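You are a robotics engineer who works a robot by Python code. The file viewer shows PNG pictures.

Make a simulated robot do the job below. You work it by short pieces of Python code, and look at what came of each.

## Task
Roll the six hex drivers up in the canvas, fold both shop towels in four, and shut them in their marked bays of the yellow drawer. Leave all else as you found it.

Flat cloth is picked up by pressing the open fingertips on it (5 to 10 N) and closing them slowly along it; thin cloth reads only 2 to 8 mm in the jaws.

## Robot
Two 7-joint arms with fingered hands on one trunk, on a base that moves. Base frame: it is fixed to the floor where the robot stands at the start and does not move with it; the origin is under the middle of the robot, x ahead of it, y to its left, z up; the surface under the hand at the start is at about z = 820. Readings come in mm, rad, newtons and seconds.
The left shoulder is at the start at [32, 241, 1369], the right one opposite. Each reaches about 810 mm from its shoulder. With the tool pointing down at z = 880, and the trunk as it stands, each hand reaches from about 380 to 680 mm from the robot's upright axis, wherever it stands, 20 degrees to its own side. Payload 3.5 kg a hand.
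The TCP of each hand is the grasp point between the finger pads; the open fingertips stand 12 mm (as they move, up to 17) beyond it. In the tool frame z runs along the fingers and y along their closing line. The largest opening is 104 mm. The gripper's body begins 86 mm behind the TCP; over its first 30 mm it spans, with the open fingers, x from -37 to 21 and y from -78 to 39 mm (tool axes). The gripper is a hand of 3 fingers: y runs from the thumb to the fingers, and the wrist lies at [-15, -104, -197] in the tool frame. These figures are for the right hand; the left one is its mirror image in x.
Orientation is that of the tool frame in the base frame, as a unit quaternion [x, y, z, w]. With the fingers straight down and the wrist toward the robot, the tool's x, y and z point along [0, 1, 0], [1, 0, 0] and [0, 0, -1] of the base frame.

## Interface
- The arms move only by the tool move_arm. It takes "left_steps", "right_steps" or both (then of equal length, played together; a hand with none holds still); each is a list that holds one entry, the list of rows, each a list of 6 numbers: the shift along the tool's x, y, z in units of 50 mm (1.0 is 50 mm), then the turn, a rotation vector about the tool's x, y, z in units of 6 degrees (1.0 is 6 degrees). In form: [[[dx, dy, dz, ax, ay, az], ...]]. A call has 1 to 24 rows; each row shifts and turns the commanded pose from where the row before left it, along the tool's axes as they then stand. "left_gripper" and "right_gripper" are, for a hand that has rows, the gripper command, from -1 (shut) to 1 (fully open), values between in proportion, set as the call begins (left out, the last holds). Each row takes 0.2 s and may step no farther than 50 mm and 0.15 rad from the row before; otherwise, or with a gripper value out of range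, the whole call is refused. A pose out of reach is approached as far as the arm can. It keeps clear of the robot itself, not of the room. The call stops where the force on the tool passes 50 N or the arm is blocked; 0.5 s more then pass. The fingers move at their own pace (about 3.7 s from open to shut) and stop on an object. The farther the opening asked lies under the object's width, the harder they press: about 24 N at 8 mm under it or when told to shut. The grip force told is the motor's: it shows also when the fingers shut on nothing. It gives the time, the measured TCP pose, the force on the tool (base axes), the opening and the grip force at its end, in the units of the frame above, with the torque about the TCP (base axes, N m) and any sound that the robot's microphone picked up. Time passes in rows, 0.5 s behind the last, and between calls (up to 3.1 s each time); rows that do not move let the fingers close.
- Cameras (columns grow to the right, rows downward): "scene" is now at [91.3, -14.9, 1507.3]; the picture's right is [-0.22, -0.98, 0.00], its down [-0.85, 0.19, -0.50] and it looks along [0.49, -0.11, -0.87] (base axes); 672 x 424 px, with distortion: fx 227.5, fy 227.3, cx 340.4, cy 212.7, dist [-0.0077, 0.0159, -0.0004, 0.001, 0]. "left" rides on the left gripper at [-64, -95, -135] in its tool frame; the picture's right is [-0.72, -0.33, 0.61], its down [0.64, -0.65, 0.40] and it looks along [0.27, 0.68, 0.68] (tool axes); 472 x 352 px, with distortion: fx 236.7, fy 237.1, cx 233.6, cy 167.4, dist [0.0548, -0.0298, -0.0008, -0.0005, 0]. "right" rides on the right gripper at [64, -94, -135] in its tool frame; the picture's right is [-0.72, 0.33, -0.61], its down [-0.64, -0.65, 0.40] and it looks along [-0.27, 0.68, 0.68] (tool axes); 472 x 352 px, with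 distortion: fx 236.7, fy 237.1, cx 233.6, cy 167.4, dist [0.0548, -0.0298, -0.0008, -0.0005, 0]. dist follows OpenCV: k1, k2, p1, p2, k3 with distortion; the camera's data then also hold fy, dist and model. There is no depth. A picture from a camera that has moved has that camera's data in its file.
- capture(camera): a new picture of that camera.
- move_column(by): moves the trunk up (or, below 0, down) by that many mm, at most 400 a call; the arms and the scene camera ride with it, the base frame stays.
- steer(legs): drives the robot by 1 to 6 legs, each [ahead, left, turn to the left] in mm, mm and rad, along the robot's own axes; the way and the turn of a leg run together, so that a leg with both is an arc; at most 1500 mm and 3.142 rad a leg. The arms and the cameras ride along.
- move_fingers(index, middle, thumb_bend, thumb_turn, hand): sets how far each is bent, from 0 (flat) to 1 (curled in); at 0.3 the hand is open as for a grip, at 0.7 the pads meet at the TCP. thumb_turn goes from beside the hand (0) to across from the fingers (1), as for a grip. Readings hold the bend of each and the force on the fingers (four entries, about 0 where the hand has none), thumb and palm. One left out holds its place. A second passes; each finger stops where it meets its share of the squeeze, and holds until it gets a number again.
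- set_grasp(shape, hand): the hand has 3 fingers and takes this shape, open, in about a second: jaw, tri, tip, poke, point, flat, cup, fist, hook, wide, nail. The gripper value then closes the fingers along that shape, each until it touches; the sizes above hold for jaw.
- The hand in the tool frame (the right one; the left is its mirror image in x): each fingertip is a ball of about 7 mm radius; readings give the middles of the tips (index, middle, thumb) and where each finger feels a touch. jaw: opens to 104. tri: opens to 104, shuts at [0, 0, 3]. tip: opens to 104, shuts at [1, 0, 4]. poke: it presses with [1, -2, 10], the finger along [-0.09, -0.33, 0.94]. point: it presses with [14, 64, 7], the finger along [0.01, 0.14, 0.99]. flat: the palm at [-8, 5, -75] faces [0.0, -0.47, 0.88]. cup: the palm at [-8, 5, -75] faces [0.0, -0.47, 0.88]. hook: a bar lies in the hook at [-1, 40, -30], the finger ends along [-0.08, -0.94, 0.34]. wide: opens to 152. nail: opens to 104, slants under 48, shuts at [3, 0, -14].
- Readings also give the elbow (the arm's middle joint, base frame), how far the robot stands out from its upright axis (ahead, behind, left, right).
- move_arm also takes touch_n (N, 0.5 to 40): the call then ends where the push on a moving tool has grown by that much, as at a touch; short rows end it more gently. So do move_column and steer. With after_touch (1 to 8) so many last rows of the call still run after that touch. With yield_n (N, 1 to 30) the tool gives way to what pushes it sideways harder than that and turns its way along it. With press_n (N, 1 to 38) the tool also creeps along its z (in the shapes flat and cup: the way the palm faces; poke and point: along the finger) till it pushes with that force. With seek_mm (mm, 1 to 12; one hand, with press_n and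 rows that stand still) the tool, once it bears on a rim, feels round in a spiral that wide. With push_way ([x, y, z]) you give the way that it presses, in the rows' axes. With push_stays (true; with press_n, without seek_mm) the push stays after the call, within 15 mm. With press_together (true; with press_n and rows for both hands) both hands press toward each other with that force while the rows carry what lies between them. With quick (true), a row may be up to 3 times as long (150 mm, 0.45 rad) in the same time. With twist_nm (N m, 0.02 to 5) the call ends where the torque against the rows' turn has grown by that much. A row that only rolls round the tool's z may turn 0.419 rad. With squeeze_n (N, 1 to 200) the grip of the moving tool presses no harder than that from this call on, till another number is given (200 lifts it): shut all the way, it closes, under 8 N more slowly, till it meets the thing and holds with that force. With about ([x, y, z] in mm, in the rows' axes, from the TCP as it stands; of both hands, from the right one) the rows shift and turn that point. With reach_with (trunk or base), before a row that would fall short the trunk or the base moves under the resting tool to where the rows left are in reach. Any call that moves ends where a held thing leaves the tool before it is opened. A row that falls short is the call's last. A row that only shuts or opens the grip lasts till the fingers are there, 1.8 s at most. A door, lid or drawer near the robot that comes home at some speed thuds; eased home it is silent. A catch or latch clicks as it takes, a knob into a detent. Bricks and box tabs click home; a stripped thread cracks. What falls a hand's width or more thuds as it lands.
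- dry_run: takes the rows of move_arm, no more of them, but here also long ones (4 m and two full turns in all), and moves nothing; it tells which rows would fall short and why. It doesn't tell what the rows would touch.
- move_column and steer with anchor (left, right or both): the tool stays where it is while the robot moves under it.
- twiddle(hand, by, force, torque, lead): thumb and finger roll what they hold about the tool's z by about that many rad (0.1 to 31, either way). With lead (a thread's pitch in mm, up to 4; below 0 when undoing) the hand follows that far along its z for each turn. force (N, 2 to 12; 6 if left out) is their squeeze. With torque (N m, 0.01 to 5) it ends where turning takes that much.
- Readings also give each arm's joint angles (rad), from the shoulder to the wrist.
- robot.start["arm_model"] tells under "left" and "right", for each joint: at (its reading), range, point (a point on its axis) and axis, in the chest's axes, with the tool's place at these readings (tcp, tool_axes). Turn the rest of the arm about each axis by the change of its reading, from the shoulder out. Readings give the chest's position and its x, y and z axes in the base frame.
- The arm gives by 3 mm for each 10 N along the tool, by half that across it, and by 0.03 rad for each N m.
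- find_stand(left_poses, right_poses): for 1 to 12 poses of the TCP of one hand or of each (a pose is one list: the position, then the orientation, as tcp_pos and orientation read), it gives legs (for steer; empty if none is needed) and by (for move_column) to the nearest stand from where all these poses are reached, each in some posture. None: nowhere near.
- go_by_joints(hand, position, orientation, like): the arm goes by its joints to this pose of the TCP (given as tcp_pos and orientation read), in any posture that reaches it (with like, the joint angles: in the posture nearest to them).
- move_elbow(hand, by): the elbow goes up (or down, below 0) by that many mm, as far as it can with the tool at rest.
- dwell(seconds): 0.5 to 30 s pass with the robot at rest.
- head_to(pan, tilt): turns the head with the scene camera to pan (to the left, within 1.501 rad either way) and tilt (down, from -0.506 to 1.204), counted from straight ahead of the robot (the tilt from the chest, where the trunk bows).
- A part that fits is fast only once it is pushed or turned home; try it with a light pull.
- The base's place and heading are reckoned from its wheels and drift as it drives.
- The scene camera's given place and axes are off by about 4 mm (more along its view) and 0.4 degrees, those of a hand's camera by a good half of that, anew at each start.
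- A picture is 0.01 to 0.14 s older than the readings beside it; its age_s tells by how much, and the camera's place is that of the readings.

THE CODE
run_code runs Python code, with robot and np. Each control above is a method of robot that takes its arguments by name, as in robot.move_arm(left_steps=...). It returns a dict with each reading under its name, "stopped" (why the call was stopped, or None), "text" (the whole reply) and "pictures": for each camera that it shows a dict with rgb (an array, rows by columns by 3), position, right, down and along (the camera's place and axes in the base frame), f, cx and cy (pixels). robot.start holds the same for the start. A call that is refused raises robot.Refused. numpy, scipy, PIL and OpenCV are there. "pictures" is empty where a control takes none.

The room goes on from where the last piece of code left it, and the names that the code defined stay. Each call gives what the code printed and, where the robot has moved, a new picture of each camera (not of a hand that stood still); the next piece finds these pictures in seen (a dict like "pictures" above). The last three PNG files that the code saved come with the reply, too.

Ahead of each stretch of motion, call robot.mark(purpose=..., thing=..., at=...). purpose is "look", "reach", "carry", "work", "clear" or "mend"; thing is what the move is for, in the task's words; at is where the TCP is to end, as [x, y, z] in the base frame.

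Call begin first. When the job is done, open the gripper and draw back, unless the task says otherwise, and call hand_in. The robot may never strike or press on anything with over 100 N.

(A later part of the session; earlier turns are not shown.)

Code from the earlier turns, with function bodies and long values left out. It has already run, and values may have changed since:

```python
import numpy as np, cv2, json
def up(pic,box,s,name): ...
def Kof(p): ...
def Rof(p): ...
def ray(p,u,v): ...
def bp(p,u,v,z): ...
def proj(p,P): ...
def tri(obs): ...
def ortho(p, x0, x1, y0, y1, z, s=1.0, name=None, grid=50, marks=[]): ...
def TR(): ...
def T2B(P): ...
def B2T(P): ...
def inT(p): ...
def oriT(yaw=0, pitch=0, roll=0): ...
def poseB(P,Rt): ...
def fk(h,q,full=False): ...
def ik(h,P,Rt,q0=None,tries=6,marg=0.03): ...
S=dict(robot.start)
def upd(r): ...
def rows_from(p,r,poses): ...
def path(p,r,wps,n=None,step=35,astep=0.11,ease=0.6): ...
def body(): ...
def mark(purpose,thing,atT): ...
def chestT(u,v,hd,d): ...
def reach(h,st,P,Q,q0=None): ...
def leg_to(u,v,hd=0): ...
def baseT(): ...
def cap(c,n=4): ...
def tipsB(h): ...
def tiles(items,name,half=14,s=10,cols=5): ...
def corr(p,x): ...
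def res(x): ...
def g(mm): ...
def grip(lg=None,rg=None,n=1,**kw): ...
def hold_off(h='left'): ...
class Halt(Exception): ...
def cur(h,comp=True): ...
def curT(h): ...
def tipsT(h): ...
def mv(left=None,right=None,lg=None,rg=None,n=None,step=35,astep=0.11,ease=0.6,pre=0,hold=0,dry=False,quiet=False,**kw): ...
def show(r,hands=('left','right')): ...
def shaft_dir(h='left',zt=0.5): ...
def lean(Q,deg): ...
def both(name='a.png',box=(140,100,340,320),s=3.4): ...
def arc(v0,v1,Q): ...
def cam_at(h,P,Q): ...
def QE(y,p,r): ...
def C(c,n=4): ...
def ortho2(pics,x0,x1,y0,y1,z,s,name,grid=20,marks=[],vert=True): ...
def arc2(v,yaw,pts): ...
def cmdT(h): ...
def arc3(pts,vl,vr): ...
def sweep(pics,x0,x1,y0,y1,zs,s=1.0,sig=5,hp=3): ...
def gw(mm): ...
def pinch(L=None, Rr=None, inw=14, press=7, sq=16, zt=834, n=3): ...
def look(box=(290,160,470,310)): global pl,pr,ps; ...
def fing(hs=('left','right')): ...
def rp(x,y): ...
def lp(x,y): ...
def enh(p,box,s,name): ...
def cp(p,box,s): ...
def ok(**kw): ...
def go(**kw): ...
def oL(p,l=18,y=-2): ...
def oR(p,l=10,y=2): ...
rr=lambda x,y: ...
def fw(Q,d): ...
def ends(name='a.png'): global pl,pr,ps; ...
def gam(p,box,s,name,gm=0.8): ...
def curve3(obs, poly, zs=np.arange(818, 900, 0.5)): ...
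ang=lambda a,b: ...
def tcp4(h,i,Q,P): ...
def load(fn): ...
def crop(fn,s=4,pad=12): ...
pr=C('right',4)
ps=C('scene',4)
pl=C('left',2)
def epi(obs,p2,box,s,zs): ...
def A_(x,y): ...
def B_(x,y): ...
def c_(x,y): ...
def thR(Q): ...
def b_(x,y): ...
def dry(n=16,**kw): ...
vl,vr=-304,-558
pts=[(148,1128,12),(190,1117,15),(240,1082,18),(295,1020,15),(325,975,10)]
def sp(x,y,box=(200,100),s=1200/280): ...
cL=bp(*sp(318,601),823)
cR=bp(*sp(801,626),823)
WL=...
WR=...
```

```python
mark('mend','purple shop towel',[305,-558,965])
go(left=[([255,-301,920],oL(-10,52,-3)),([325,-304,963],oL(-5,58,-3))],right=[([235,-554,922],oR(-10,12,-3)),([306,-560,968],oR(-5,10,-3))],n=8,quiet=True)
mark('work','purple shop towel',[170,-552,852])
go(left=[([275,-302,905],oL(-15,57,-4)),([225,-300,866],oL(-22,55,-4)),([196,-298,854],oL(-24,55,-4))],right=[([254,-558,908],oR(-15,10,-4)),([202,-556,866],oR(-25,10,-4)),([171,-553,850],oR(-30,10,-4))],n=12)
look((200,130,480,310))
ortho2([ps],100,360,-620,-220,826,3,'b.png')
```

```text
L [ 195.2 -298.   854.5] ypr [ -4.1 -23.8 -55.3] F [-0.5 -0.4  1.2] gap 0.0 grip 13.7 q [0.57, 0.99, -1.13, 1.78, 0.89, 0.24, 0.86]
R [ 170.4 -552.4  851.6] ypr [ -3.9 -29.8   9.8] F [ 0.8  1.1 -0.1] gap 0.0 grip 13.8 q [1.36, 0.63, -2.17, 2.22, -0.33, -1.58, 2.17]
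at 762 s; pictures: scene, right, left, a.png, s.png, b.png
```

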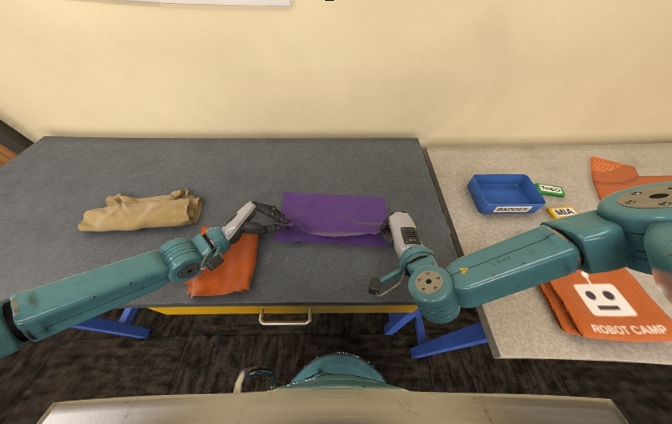

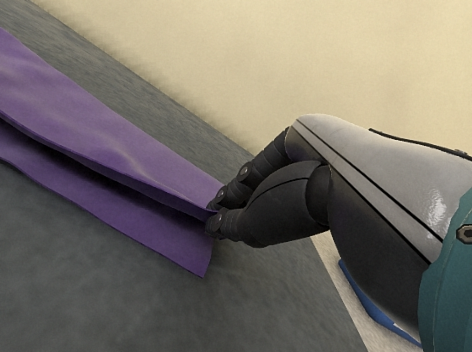

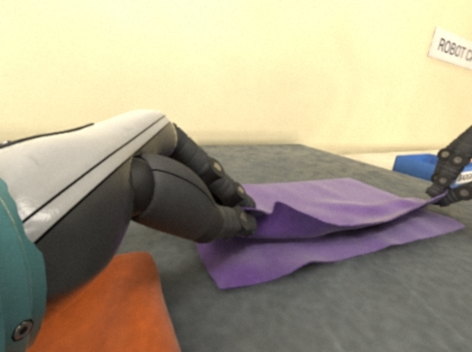

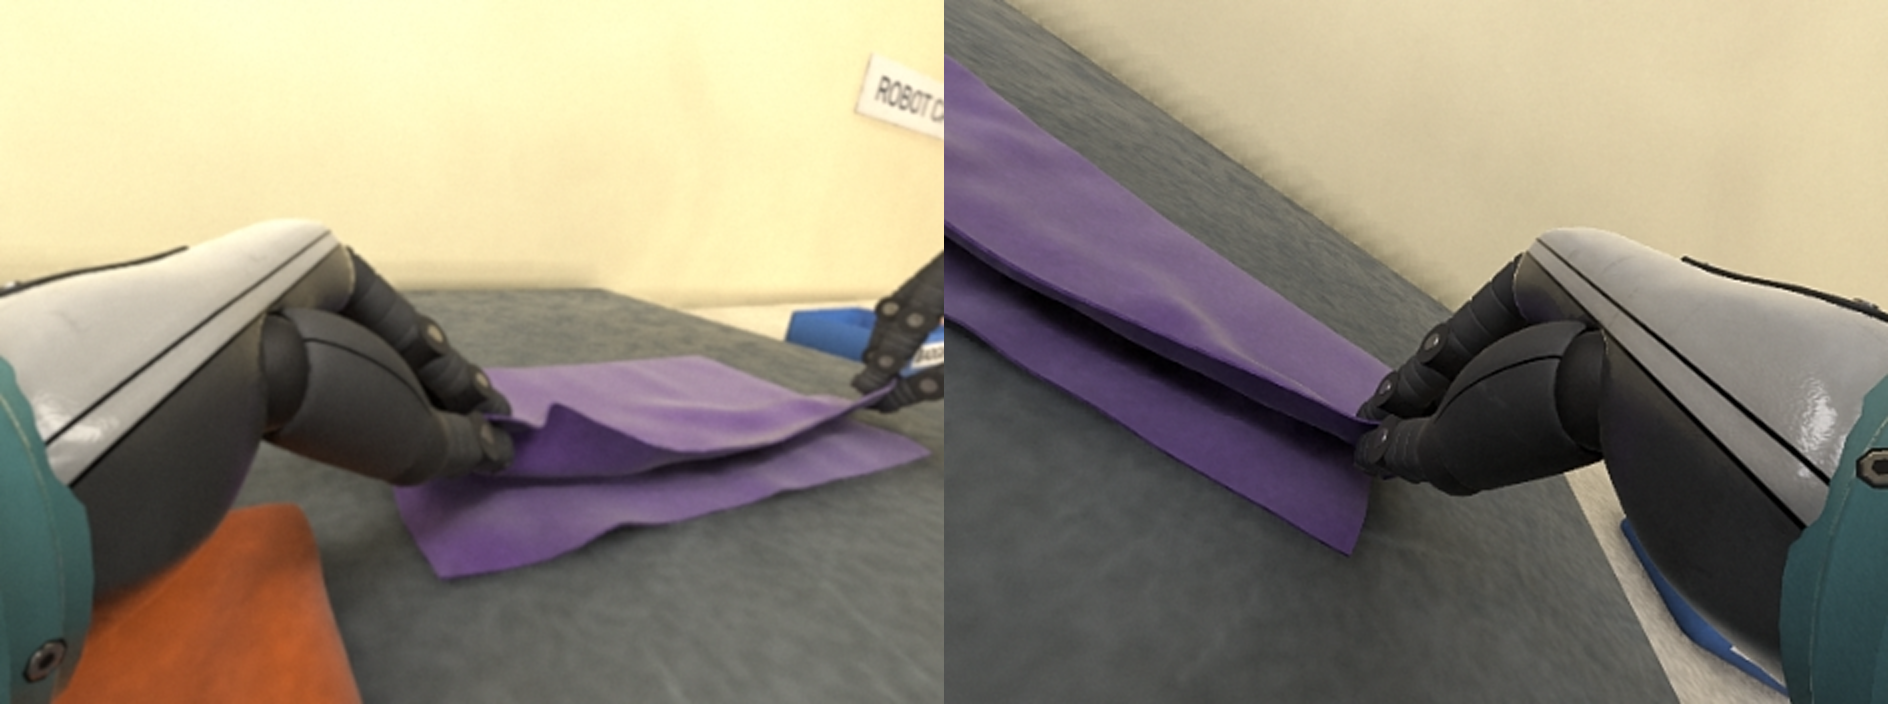

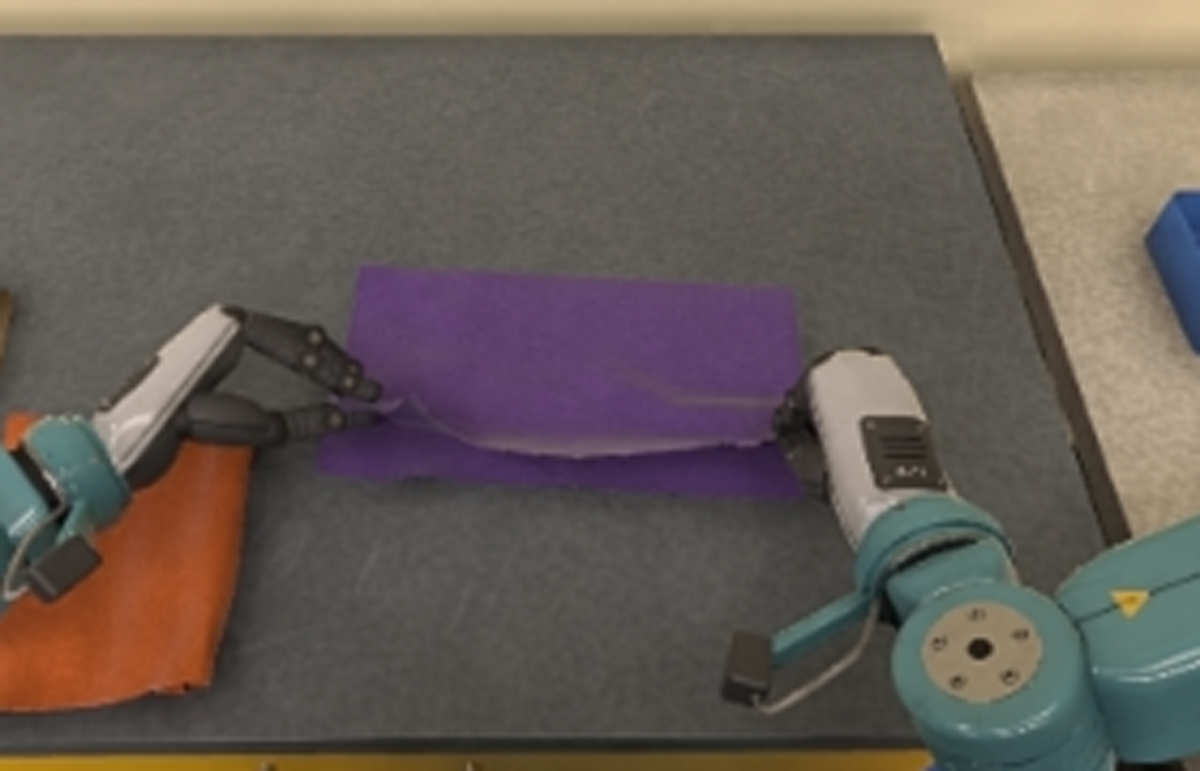

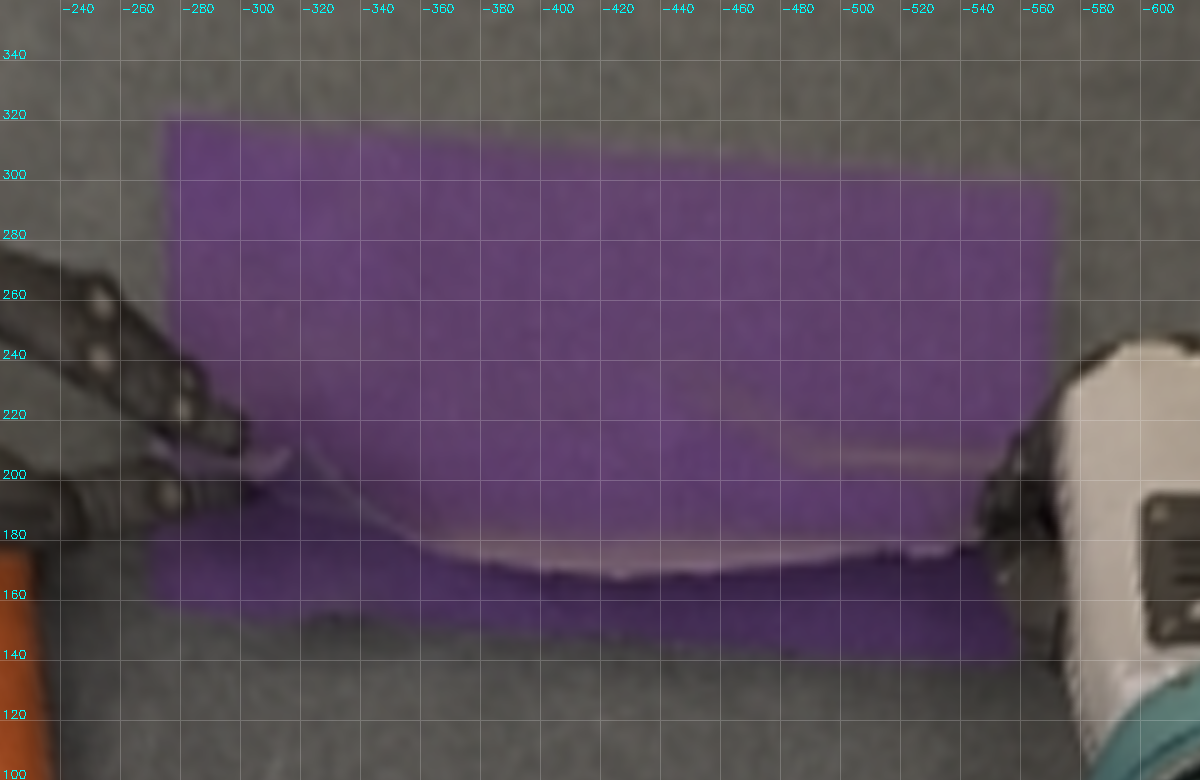

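```python
mark('clear','purple shop towel',[150,-590,900])
try: mv(left=[([191,-297,853],oL(-24,55,-4))],right=[([166,-553,850],oR(-30,10,-4))],lg=gw(22),rg=gw(22),n=3,quiet=True)
except Halt as e: print(e)
go(left=[([165,-285,862],oL(-18,48,-8)),([165,-270,905],oL(-8,35,-20))],right=[([142,-562,858],oR(-22,10,0)),([140,-575,905],oR(-8,10,15))],n=7,lg=gw(50),rg=gw(50))
look((200,130,480,310))
ortho2([ps],100,360,-620,-220,826,3,'b.png')
```

```text
L [ 164.9 -269.9  905. ] ypr [-19.9  -7.8 -35.2] F [-2.4 -0.2  0.8] gap 48.3 grip 0.0 q [0.9, 1.2, -1.19, 2.07, 1.31, -0.41, 0.57]
R [ 139.6 -574.5  905. ] ypr [14.9 -8.3  9.8] F [ 0.5  0.8 -0.6] gap 48.7 grip 0.0 q [1.76, 0.96, -2.15, 2.4, 0.3, -0.95, 1.74]
at 765 s; pictures: scene, right, left, a.png, s.png, b.png
```

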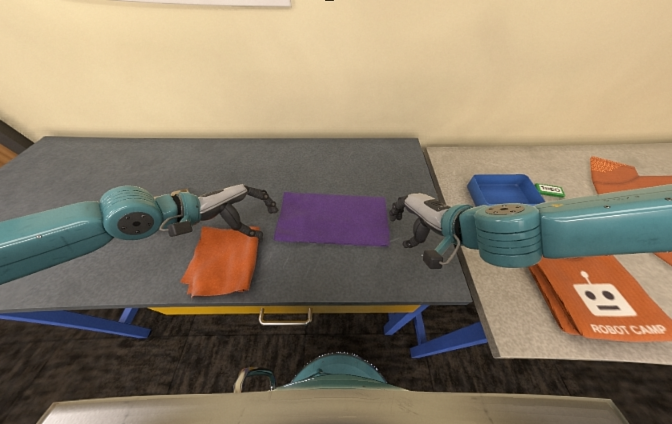

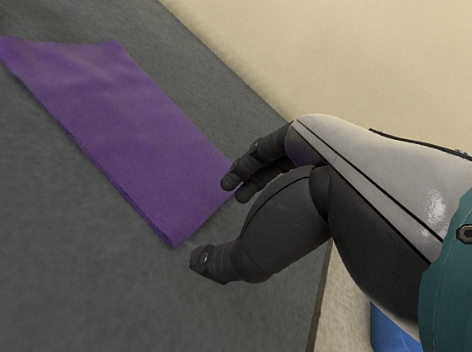

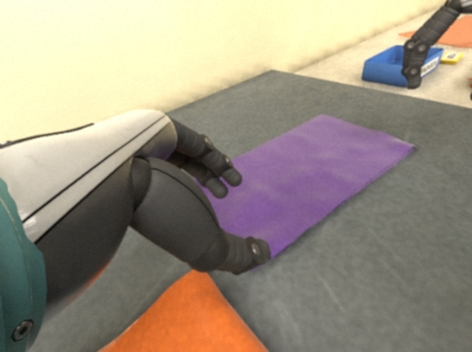

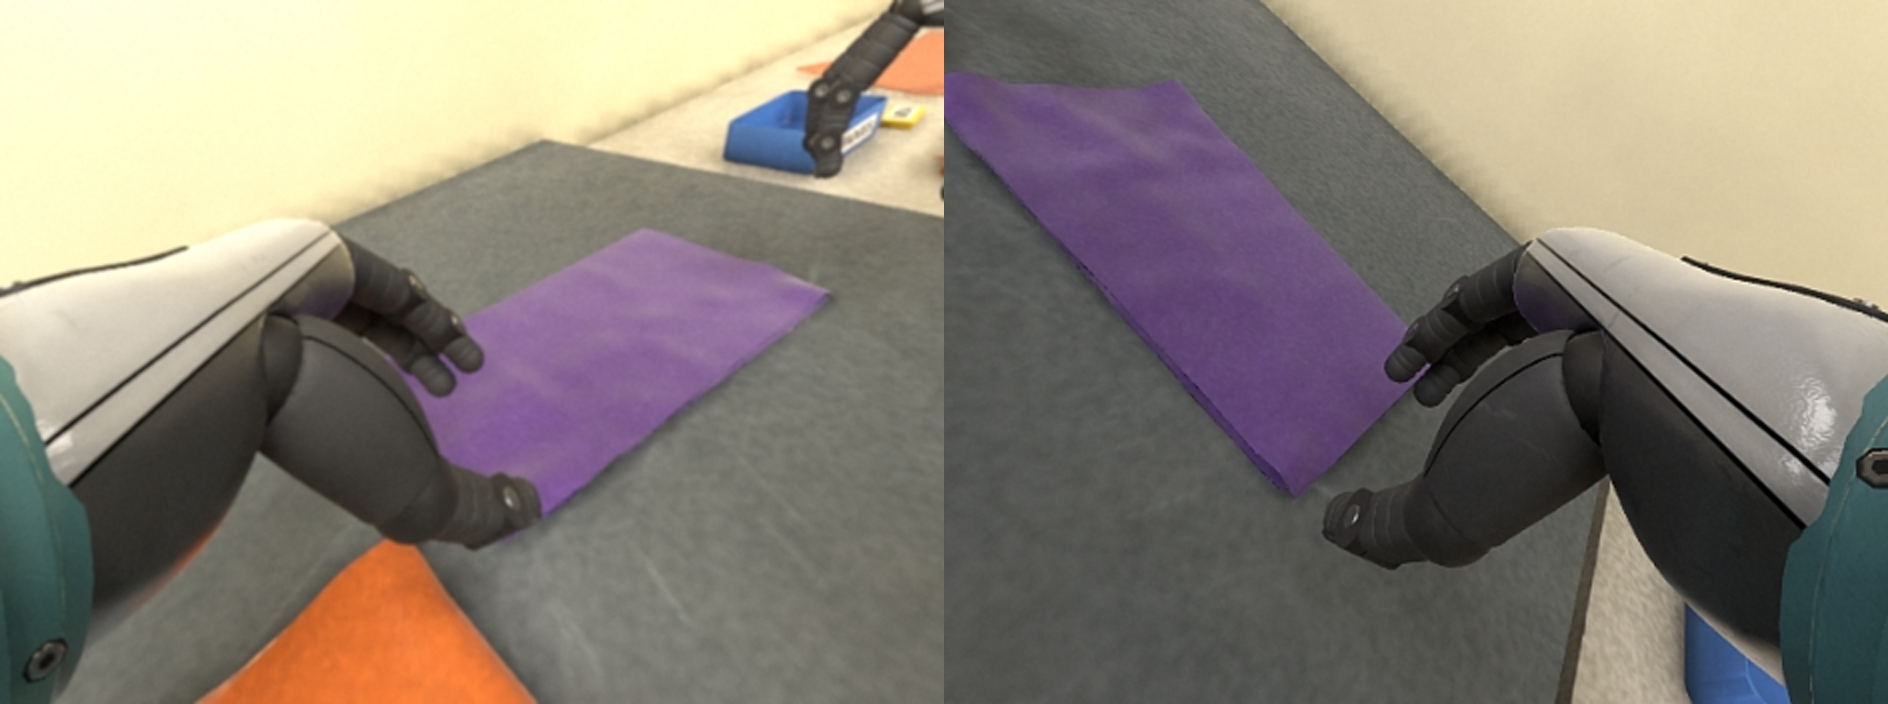

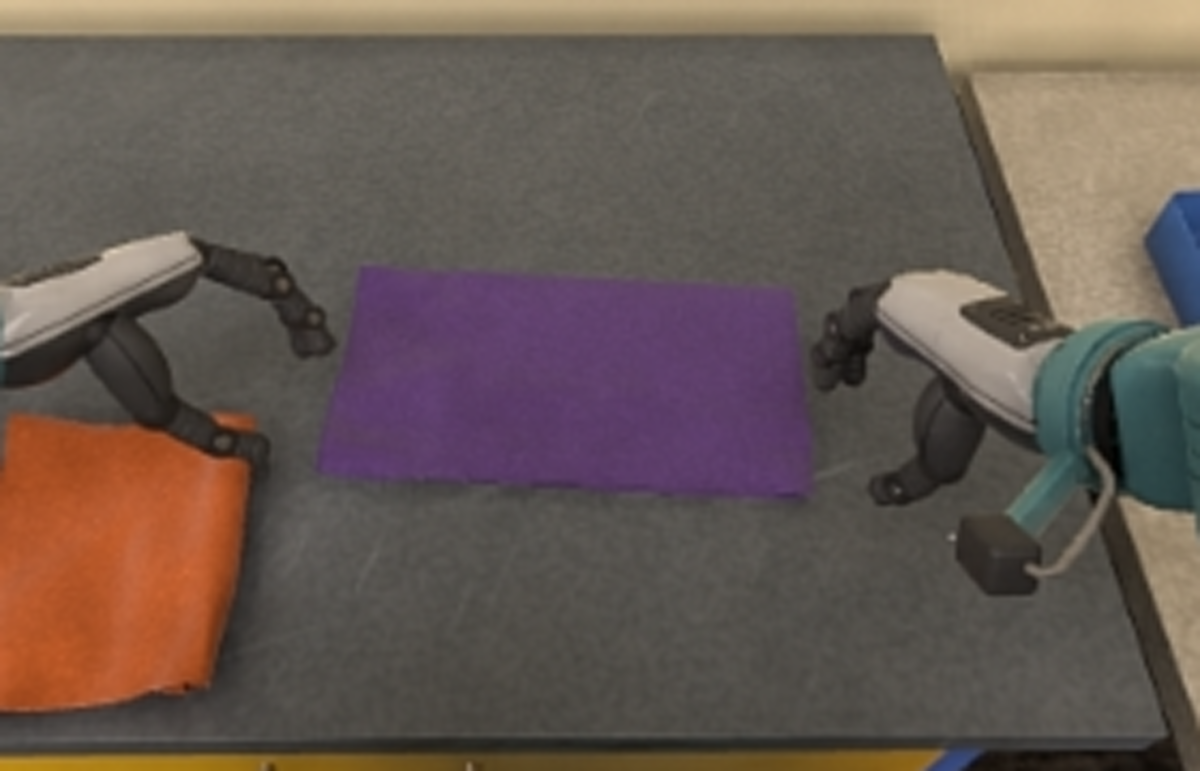

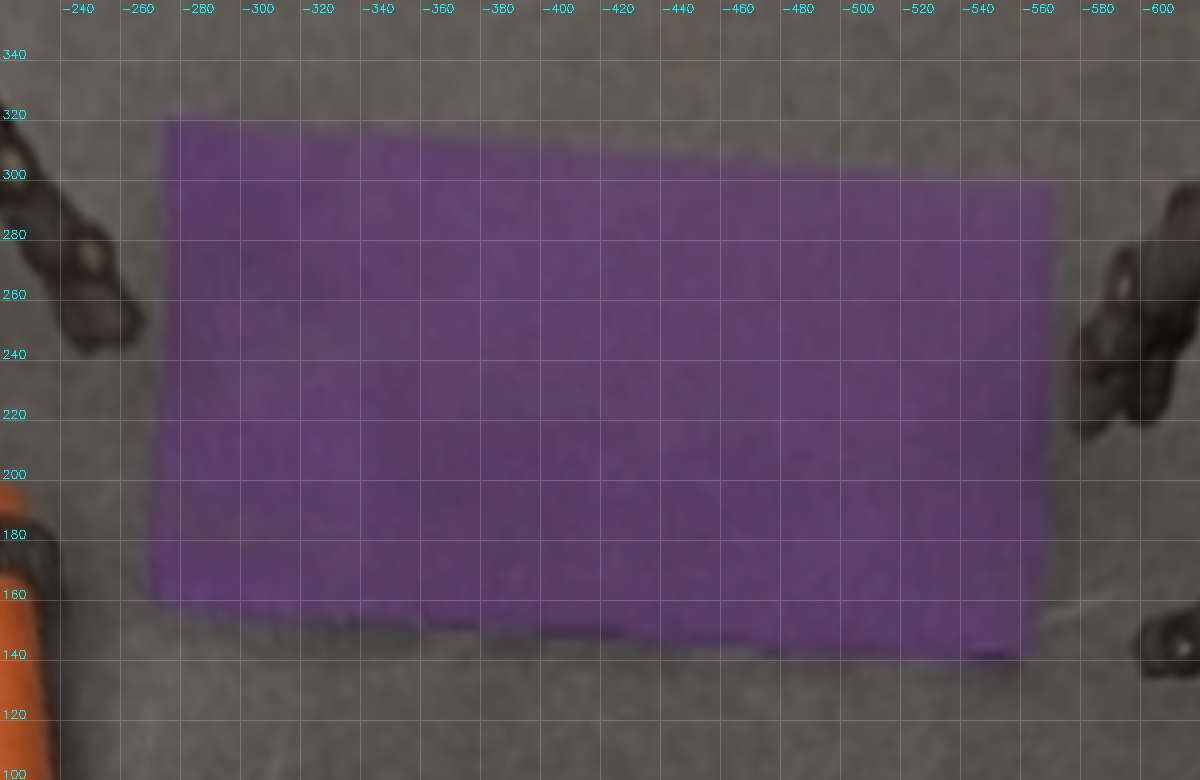

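```python
QLm=oriT(-92.5,0,0); QRm=oriT(87.5,0,0)
mark('reach','purple shop towel middle line',[168,-417,836])
go(left=[([235,-340,915],oL(-4,15,-58)),([290,-422,868],QLm)],right=[([150,-500,912],oR(-4,5,52)),([168,-417,868],QRm)],n=12)
look((200,130,480,310))
```

```text
L [ 289.9 -421.4  868.1] ypr [-92.7   0.4  -0.2] F [ 0.2  0.4 -0.2] gap 48.3 grip 0.1 q [1.33, 0.18, -1.27, 0.89, 1.7, -1.17, -1.08]
R [ 168.  -417.5  867.1] ypr [87.5  0.4  0.1] F [ 0.7  0.1 -1. ] gap 48.7 grip 0.0 q [2.06, 0.04, -2.57, 1.64, 0.34, 0.23, 1.43]
at 768 s; pictures: scene, right, left, a.png, s.png
```

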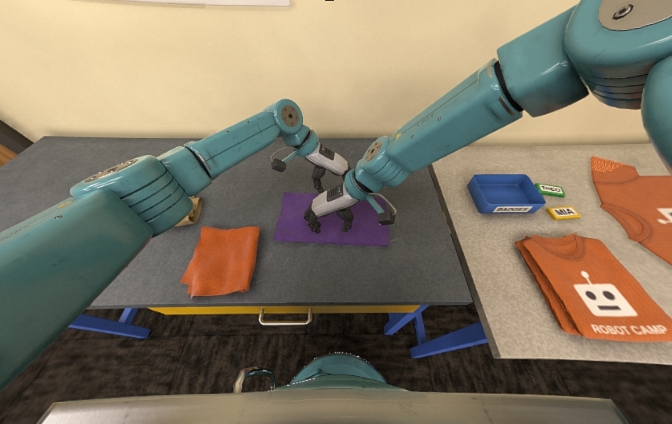

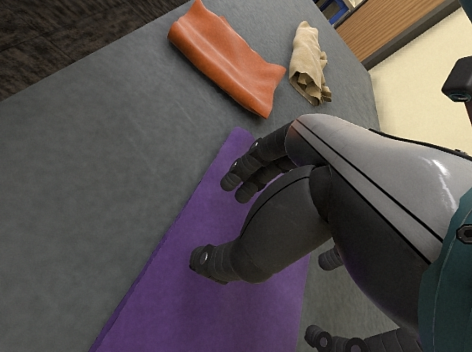

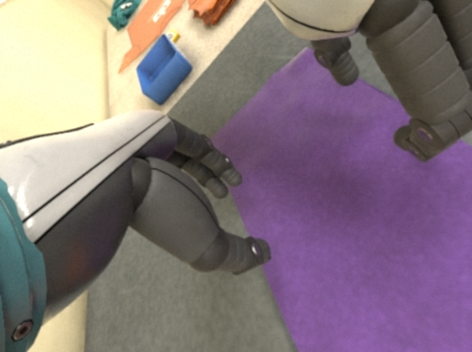

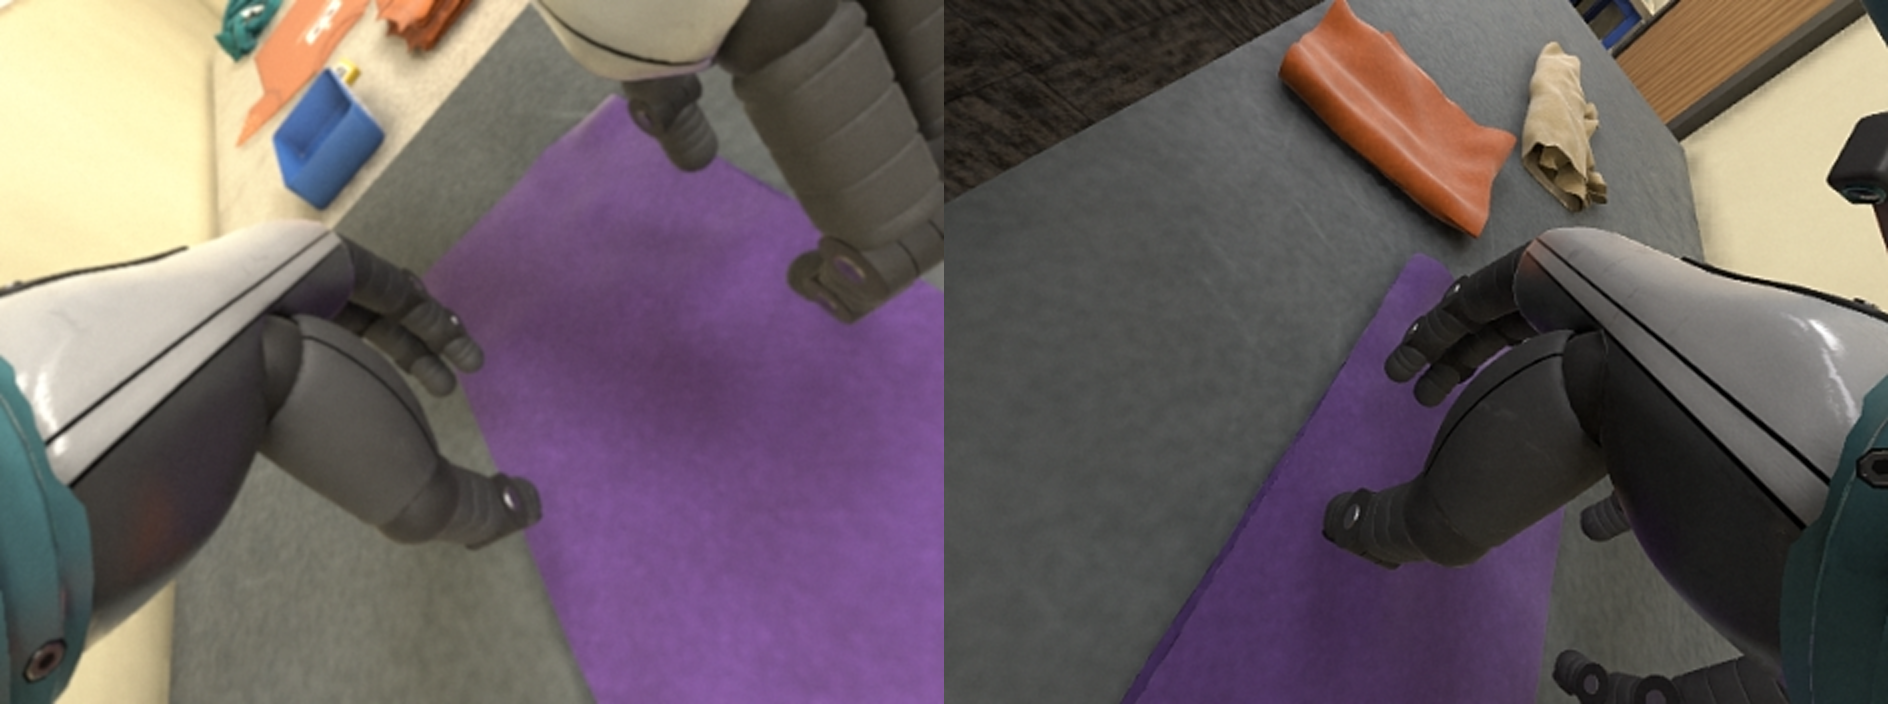

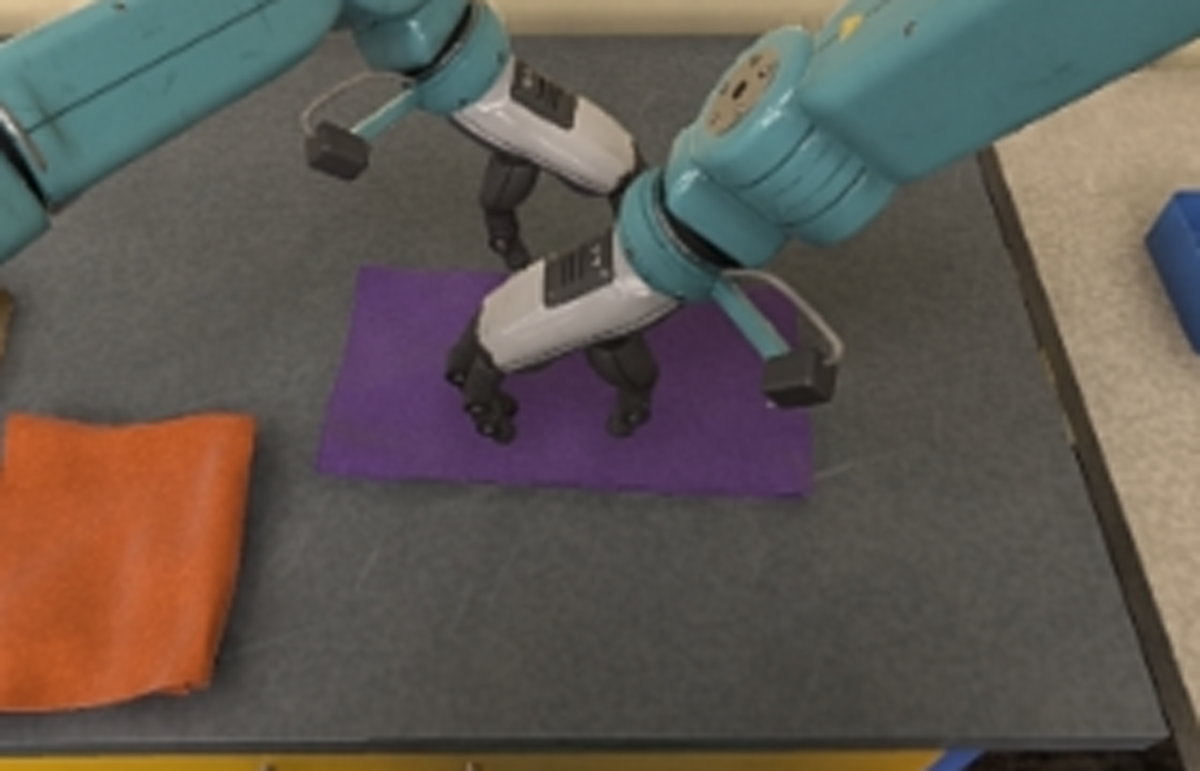

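```python
mark('work','purple shop towel',[170,-417,836])
pinch(L=(288,-422,QLm),Rr=(170,-417,QRm),inw=0,press=7,sq=14,zt=836)
mv(left=[([284,-420,875],QLm)],right=[([166,-415,875],QRm)],n=4)
print(S['left_fingertips'],S['right_fingertips'])
look((200,130,480,310))
```

```text
L [ 288.1 -423.4  833.2] ypr [-92.6   0.2   0.1] F [-2.6  0.2  6. ] gap 0.0 grip 13.7 q [1.28, 0.14, -1.26, 0.8, 1.68, -1.13, -1.16]
R [ 171.1 -416.8  833.8] ypr [87.5  0.1 -0. ] F [-0.1 -1.2  7.8] gap 0.0 grip 14.1 q [1.96, 0.04, -2.56, 1.56, 0.33, 0.22, 1.39]
left [[-4.5, -0.6, 3.1], [10.5, 0.6, 3.1], [0.9, -15.1, 3.0]]
right [[3.7, 3.9, 4.2], [-11.0, 3.9, 4.1], [-1.2, -13.8, 3.4]]
L [ 284.2 -418.3  873. ] ypr [-92.5   0.2  -0.1] F [-0.6  0.4 -0.9] gap 0.0 grip 14.2 q [1.32, 0.22, -1.24, 0.97, 1.67, -1.17, -1.03]
R [ 165.8 -414.8  874. ] ypr [87.6  0.1  0.2] F [ 0.1  0.4 -0.9] gap 0.0 grip 14.3 q [2.08, 0.04, -2.56, 1.66, 0.35, 0.23, 1.43]
[[-2.4, 0.5, 3.1], [10.5, 0.6, 3.1], [1.6, -13.9, 3.0]] [[1.6, 4.2, 3.7], [-11.0, 3.9, 4.1], [-2.2, -11.4, 2.6]]
at 774 s; pictures: scene, right, left, a.png, s.png
```

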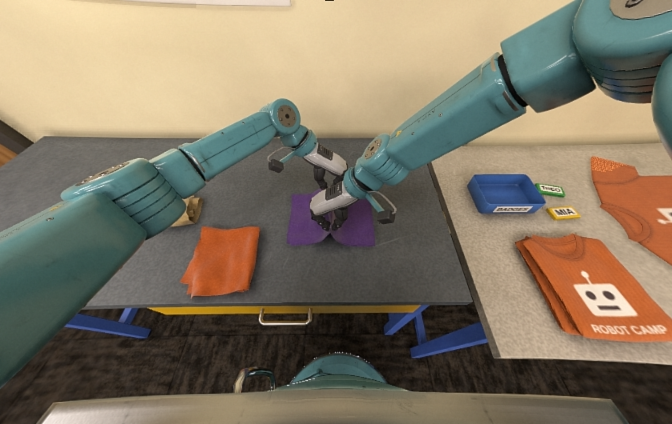

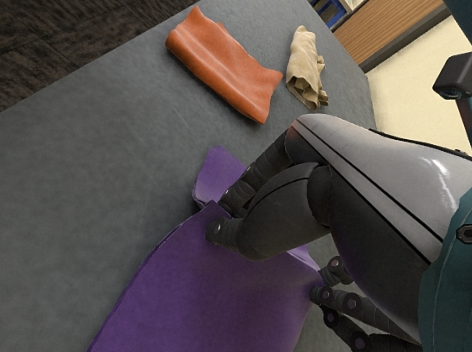

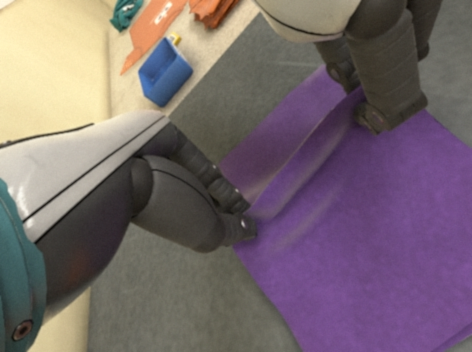

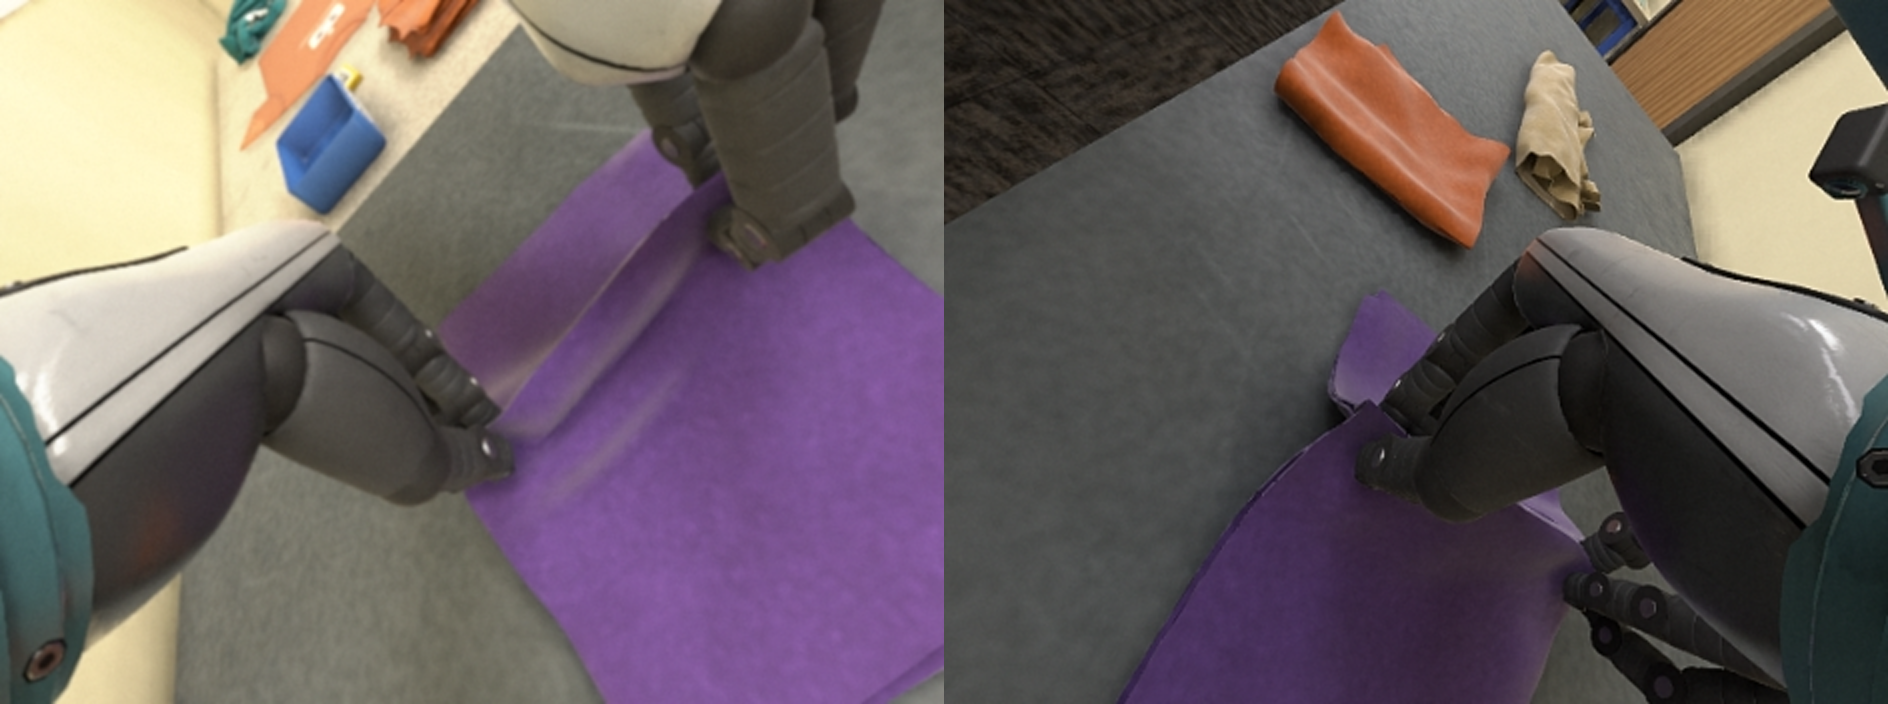

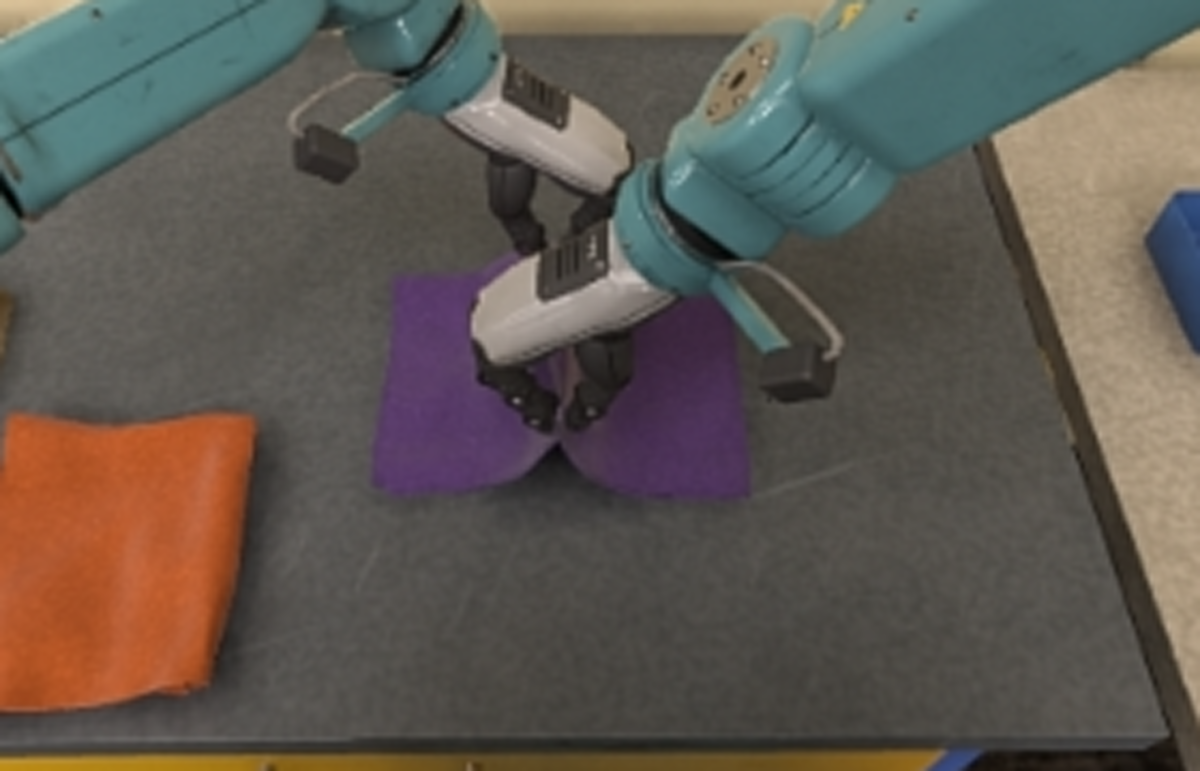

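```python
QLn=oriT(-90,0,0); QRn=oriT(90,0,0)
mark('work','purple shop towel',[48,-345,990])
go(left=[([265,-410,950],QLm),([220,-380,990],QLn),([167,-345,985],QLn)],right=[([147,-406,950],QRm),([102,-378,990],QRn),([48,-345,985],QRn)],n=12,hold=3)
look((200,130,480,340))
```

```text
L [ 167.8 -344.6  984.8] ypr [-90.1  -0.2  -0.2] F [-0.6  0.2 -0.3] gap 0.0 grip 14.1 q [1.37, 0.72, -1.19, 1.86, 1.7, -1.22, -0.53]
R [  47.8 -345.3  985.2] ypr [90.1  0.1  0.1] F [ 0.1  0.3 -1. ] gap 0.0 grip 14.0 q [2.48, -0.08, -2.33, 2.04, 0.43, 0.08, 1.72]
at 778 s; pictures: scene, right, left, a.png, s.png
```

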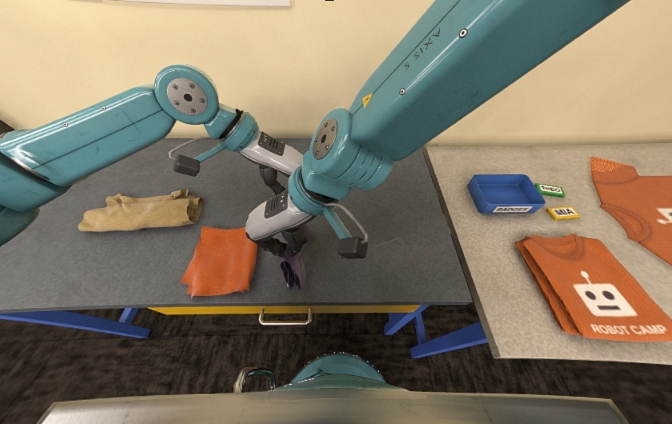

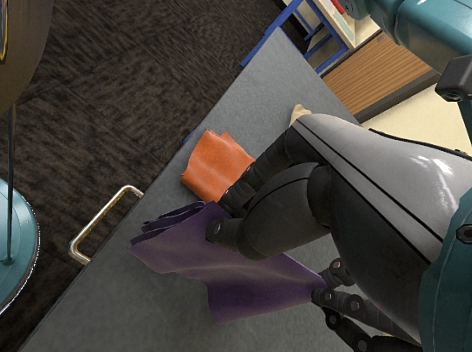

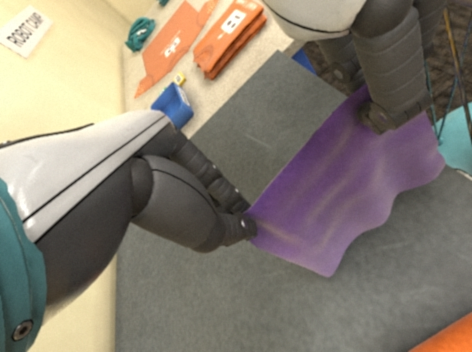

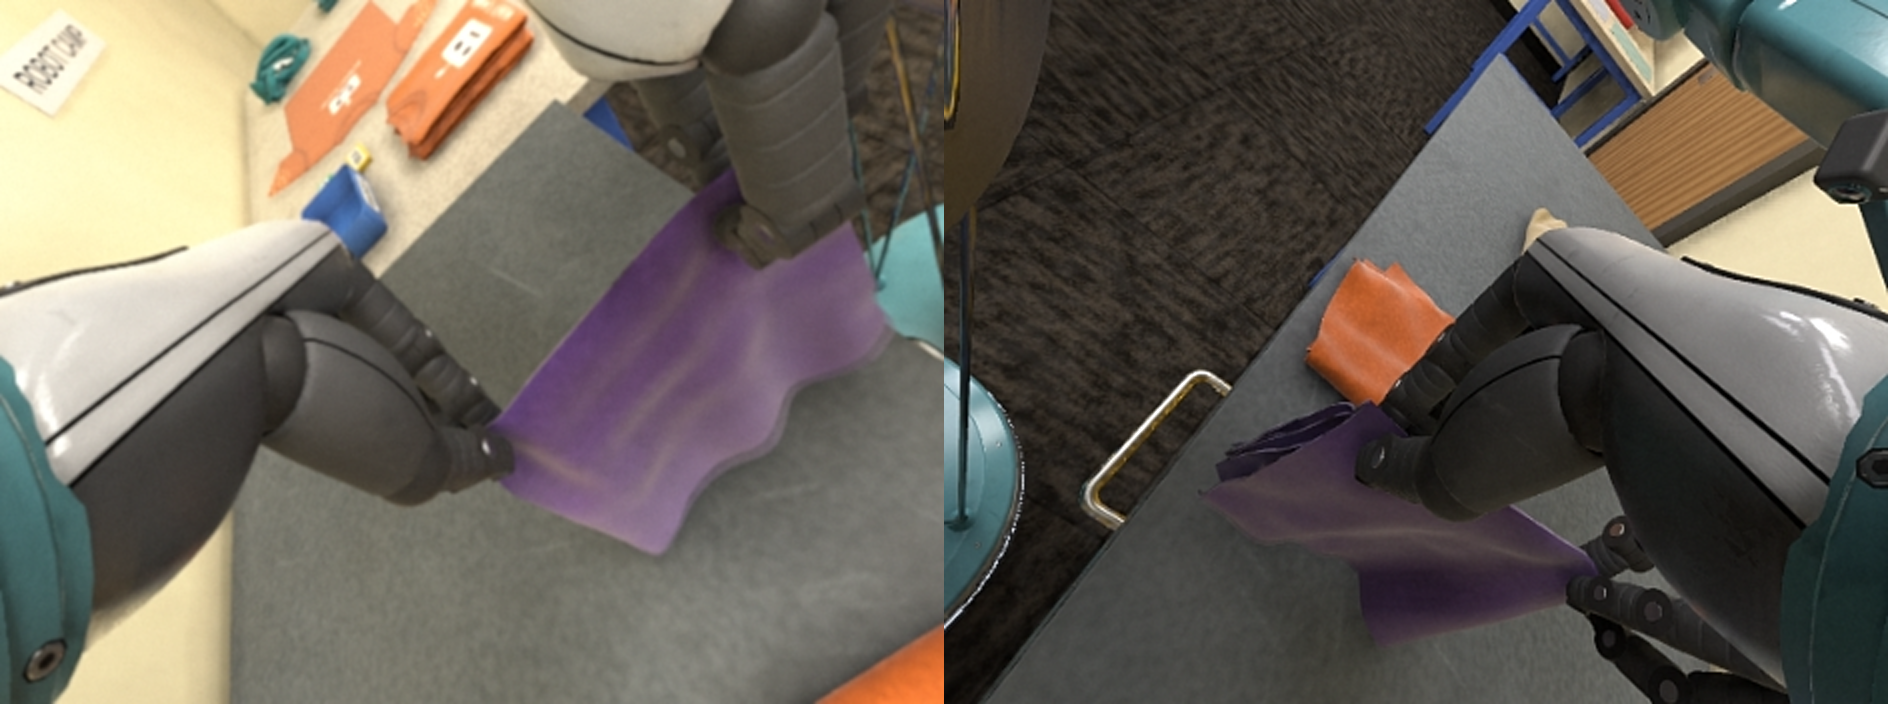

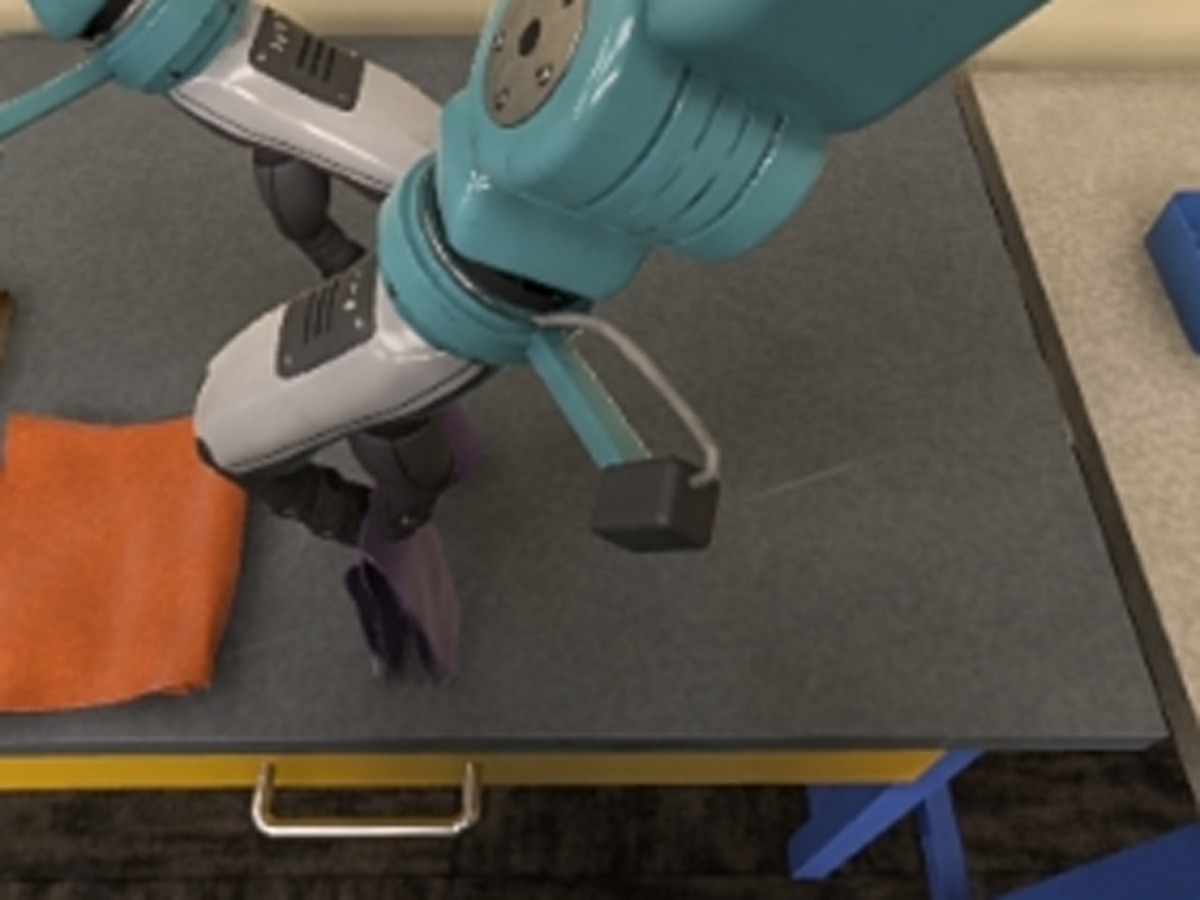

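```python
pts=[(-358,962,3),(-400,948,10),(-450,917,16),(-498,880,20),(-530,852,22)]
mark('work','purple shop towel',[48,-530,852])
go(left=[([168,v,z],oriT(-90,p,0)) for v,z,p in pts],right=[([48,v,z],oriT(90,-p,0)) for v,z,p in pts],n=14,ease=0.4)
look((260,170,480,340))
```

```text
L [ 167.7 -529.4  852.3] ypr [-90.   21.9   0.1] F [-0.3 -0.9 -2.6] gap 0.0 grip 13.3 q [1.37, -0.09, -1.52, 1.18, 1.31, -1.26, -0.32]
R [  47.4 -529.1  851.4] ypr [ 90.2 -22.1  -0.1] F [1.1 0.9 0.5] gap 0.0 grip 13.8 q [1.67, 0.93, -2.31, 2.1, -0.13, 0.23, 1.09]
at 781 s; pictures: scene, right, left, a.png, s.png
```

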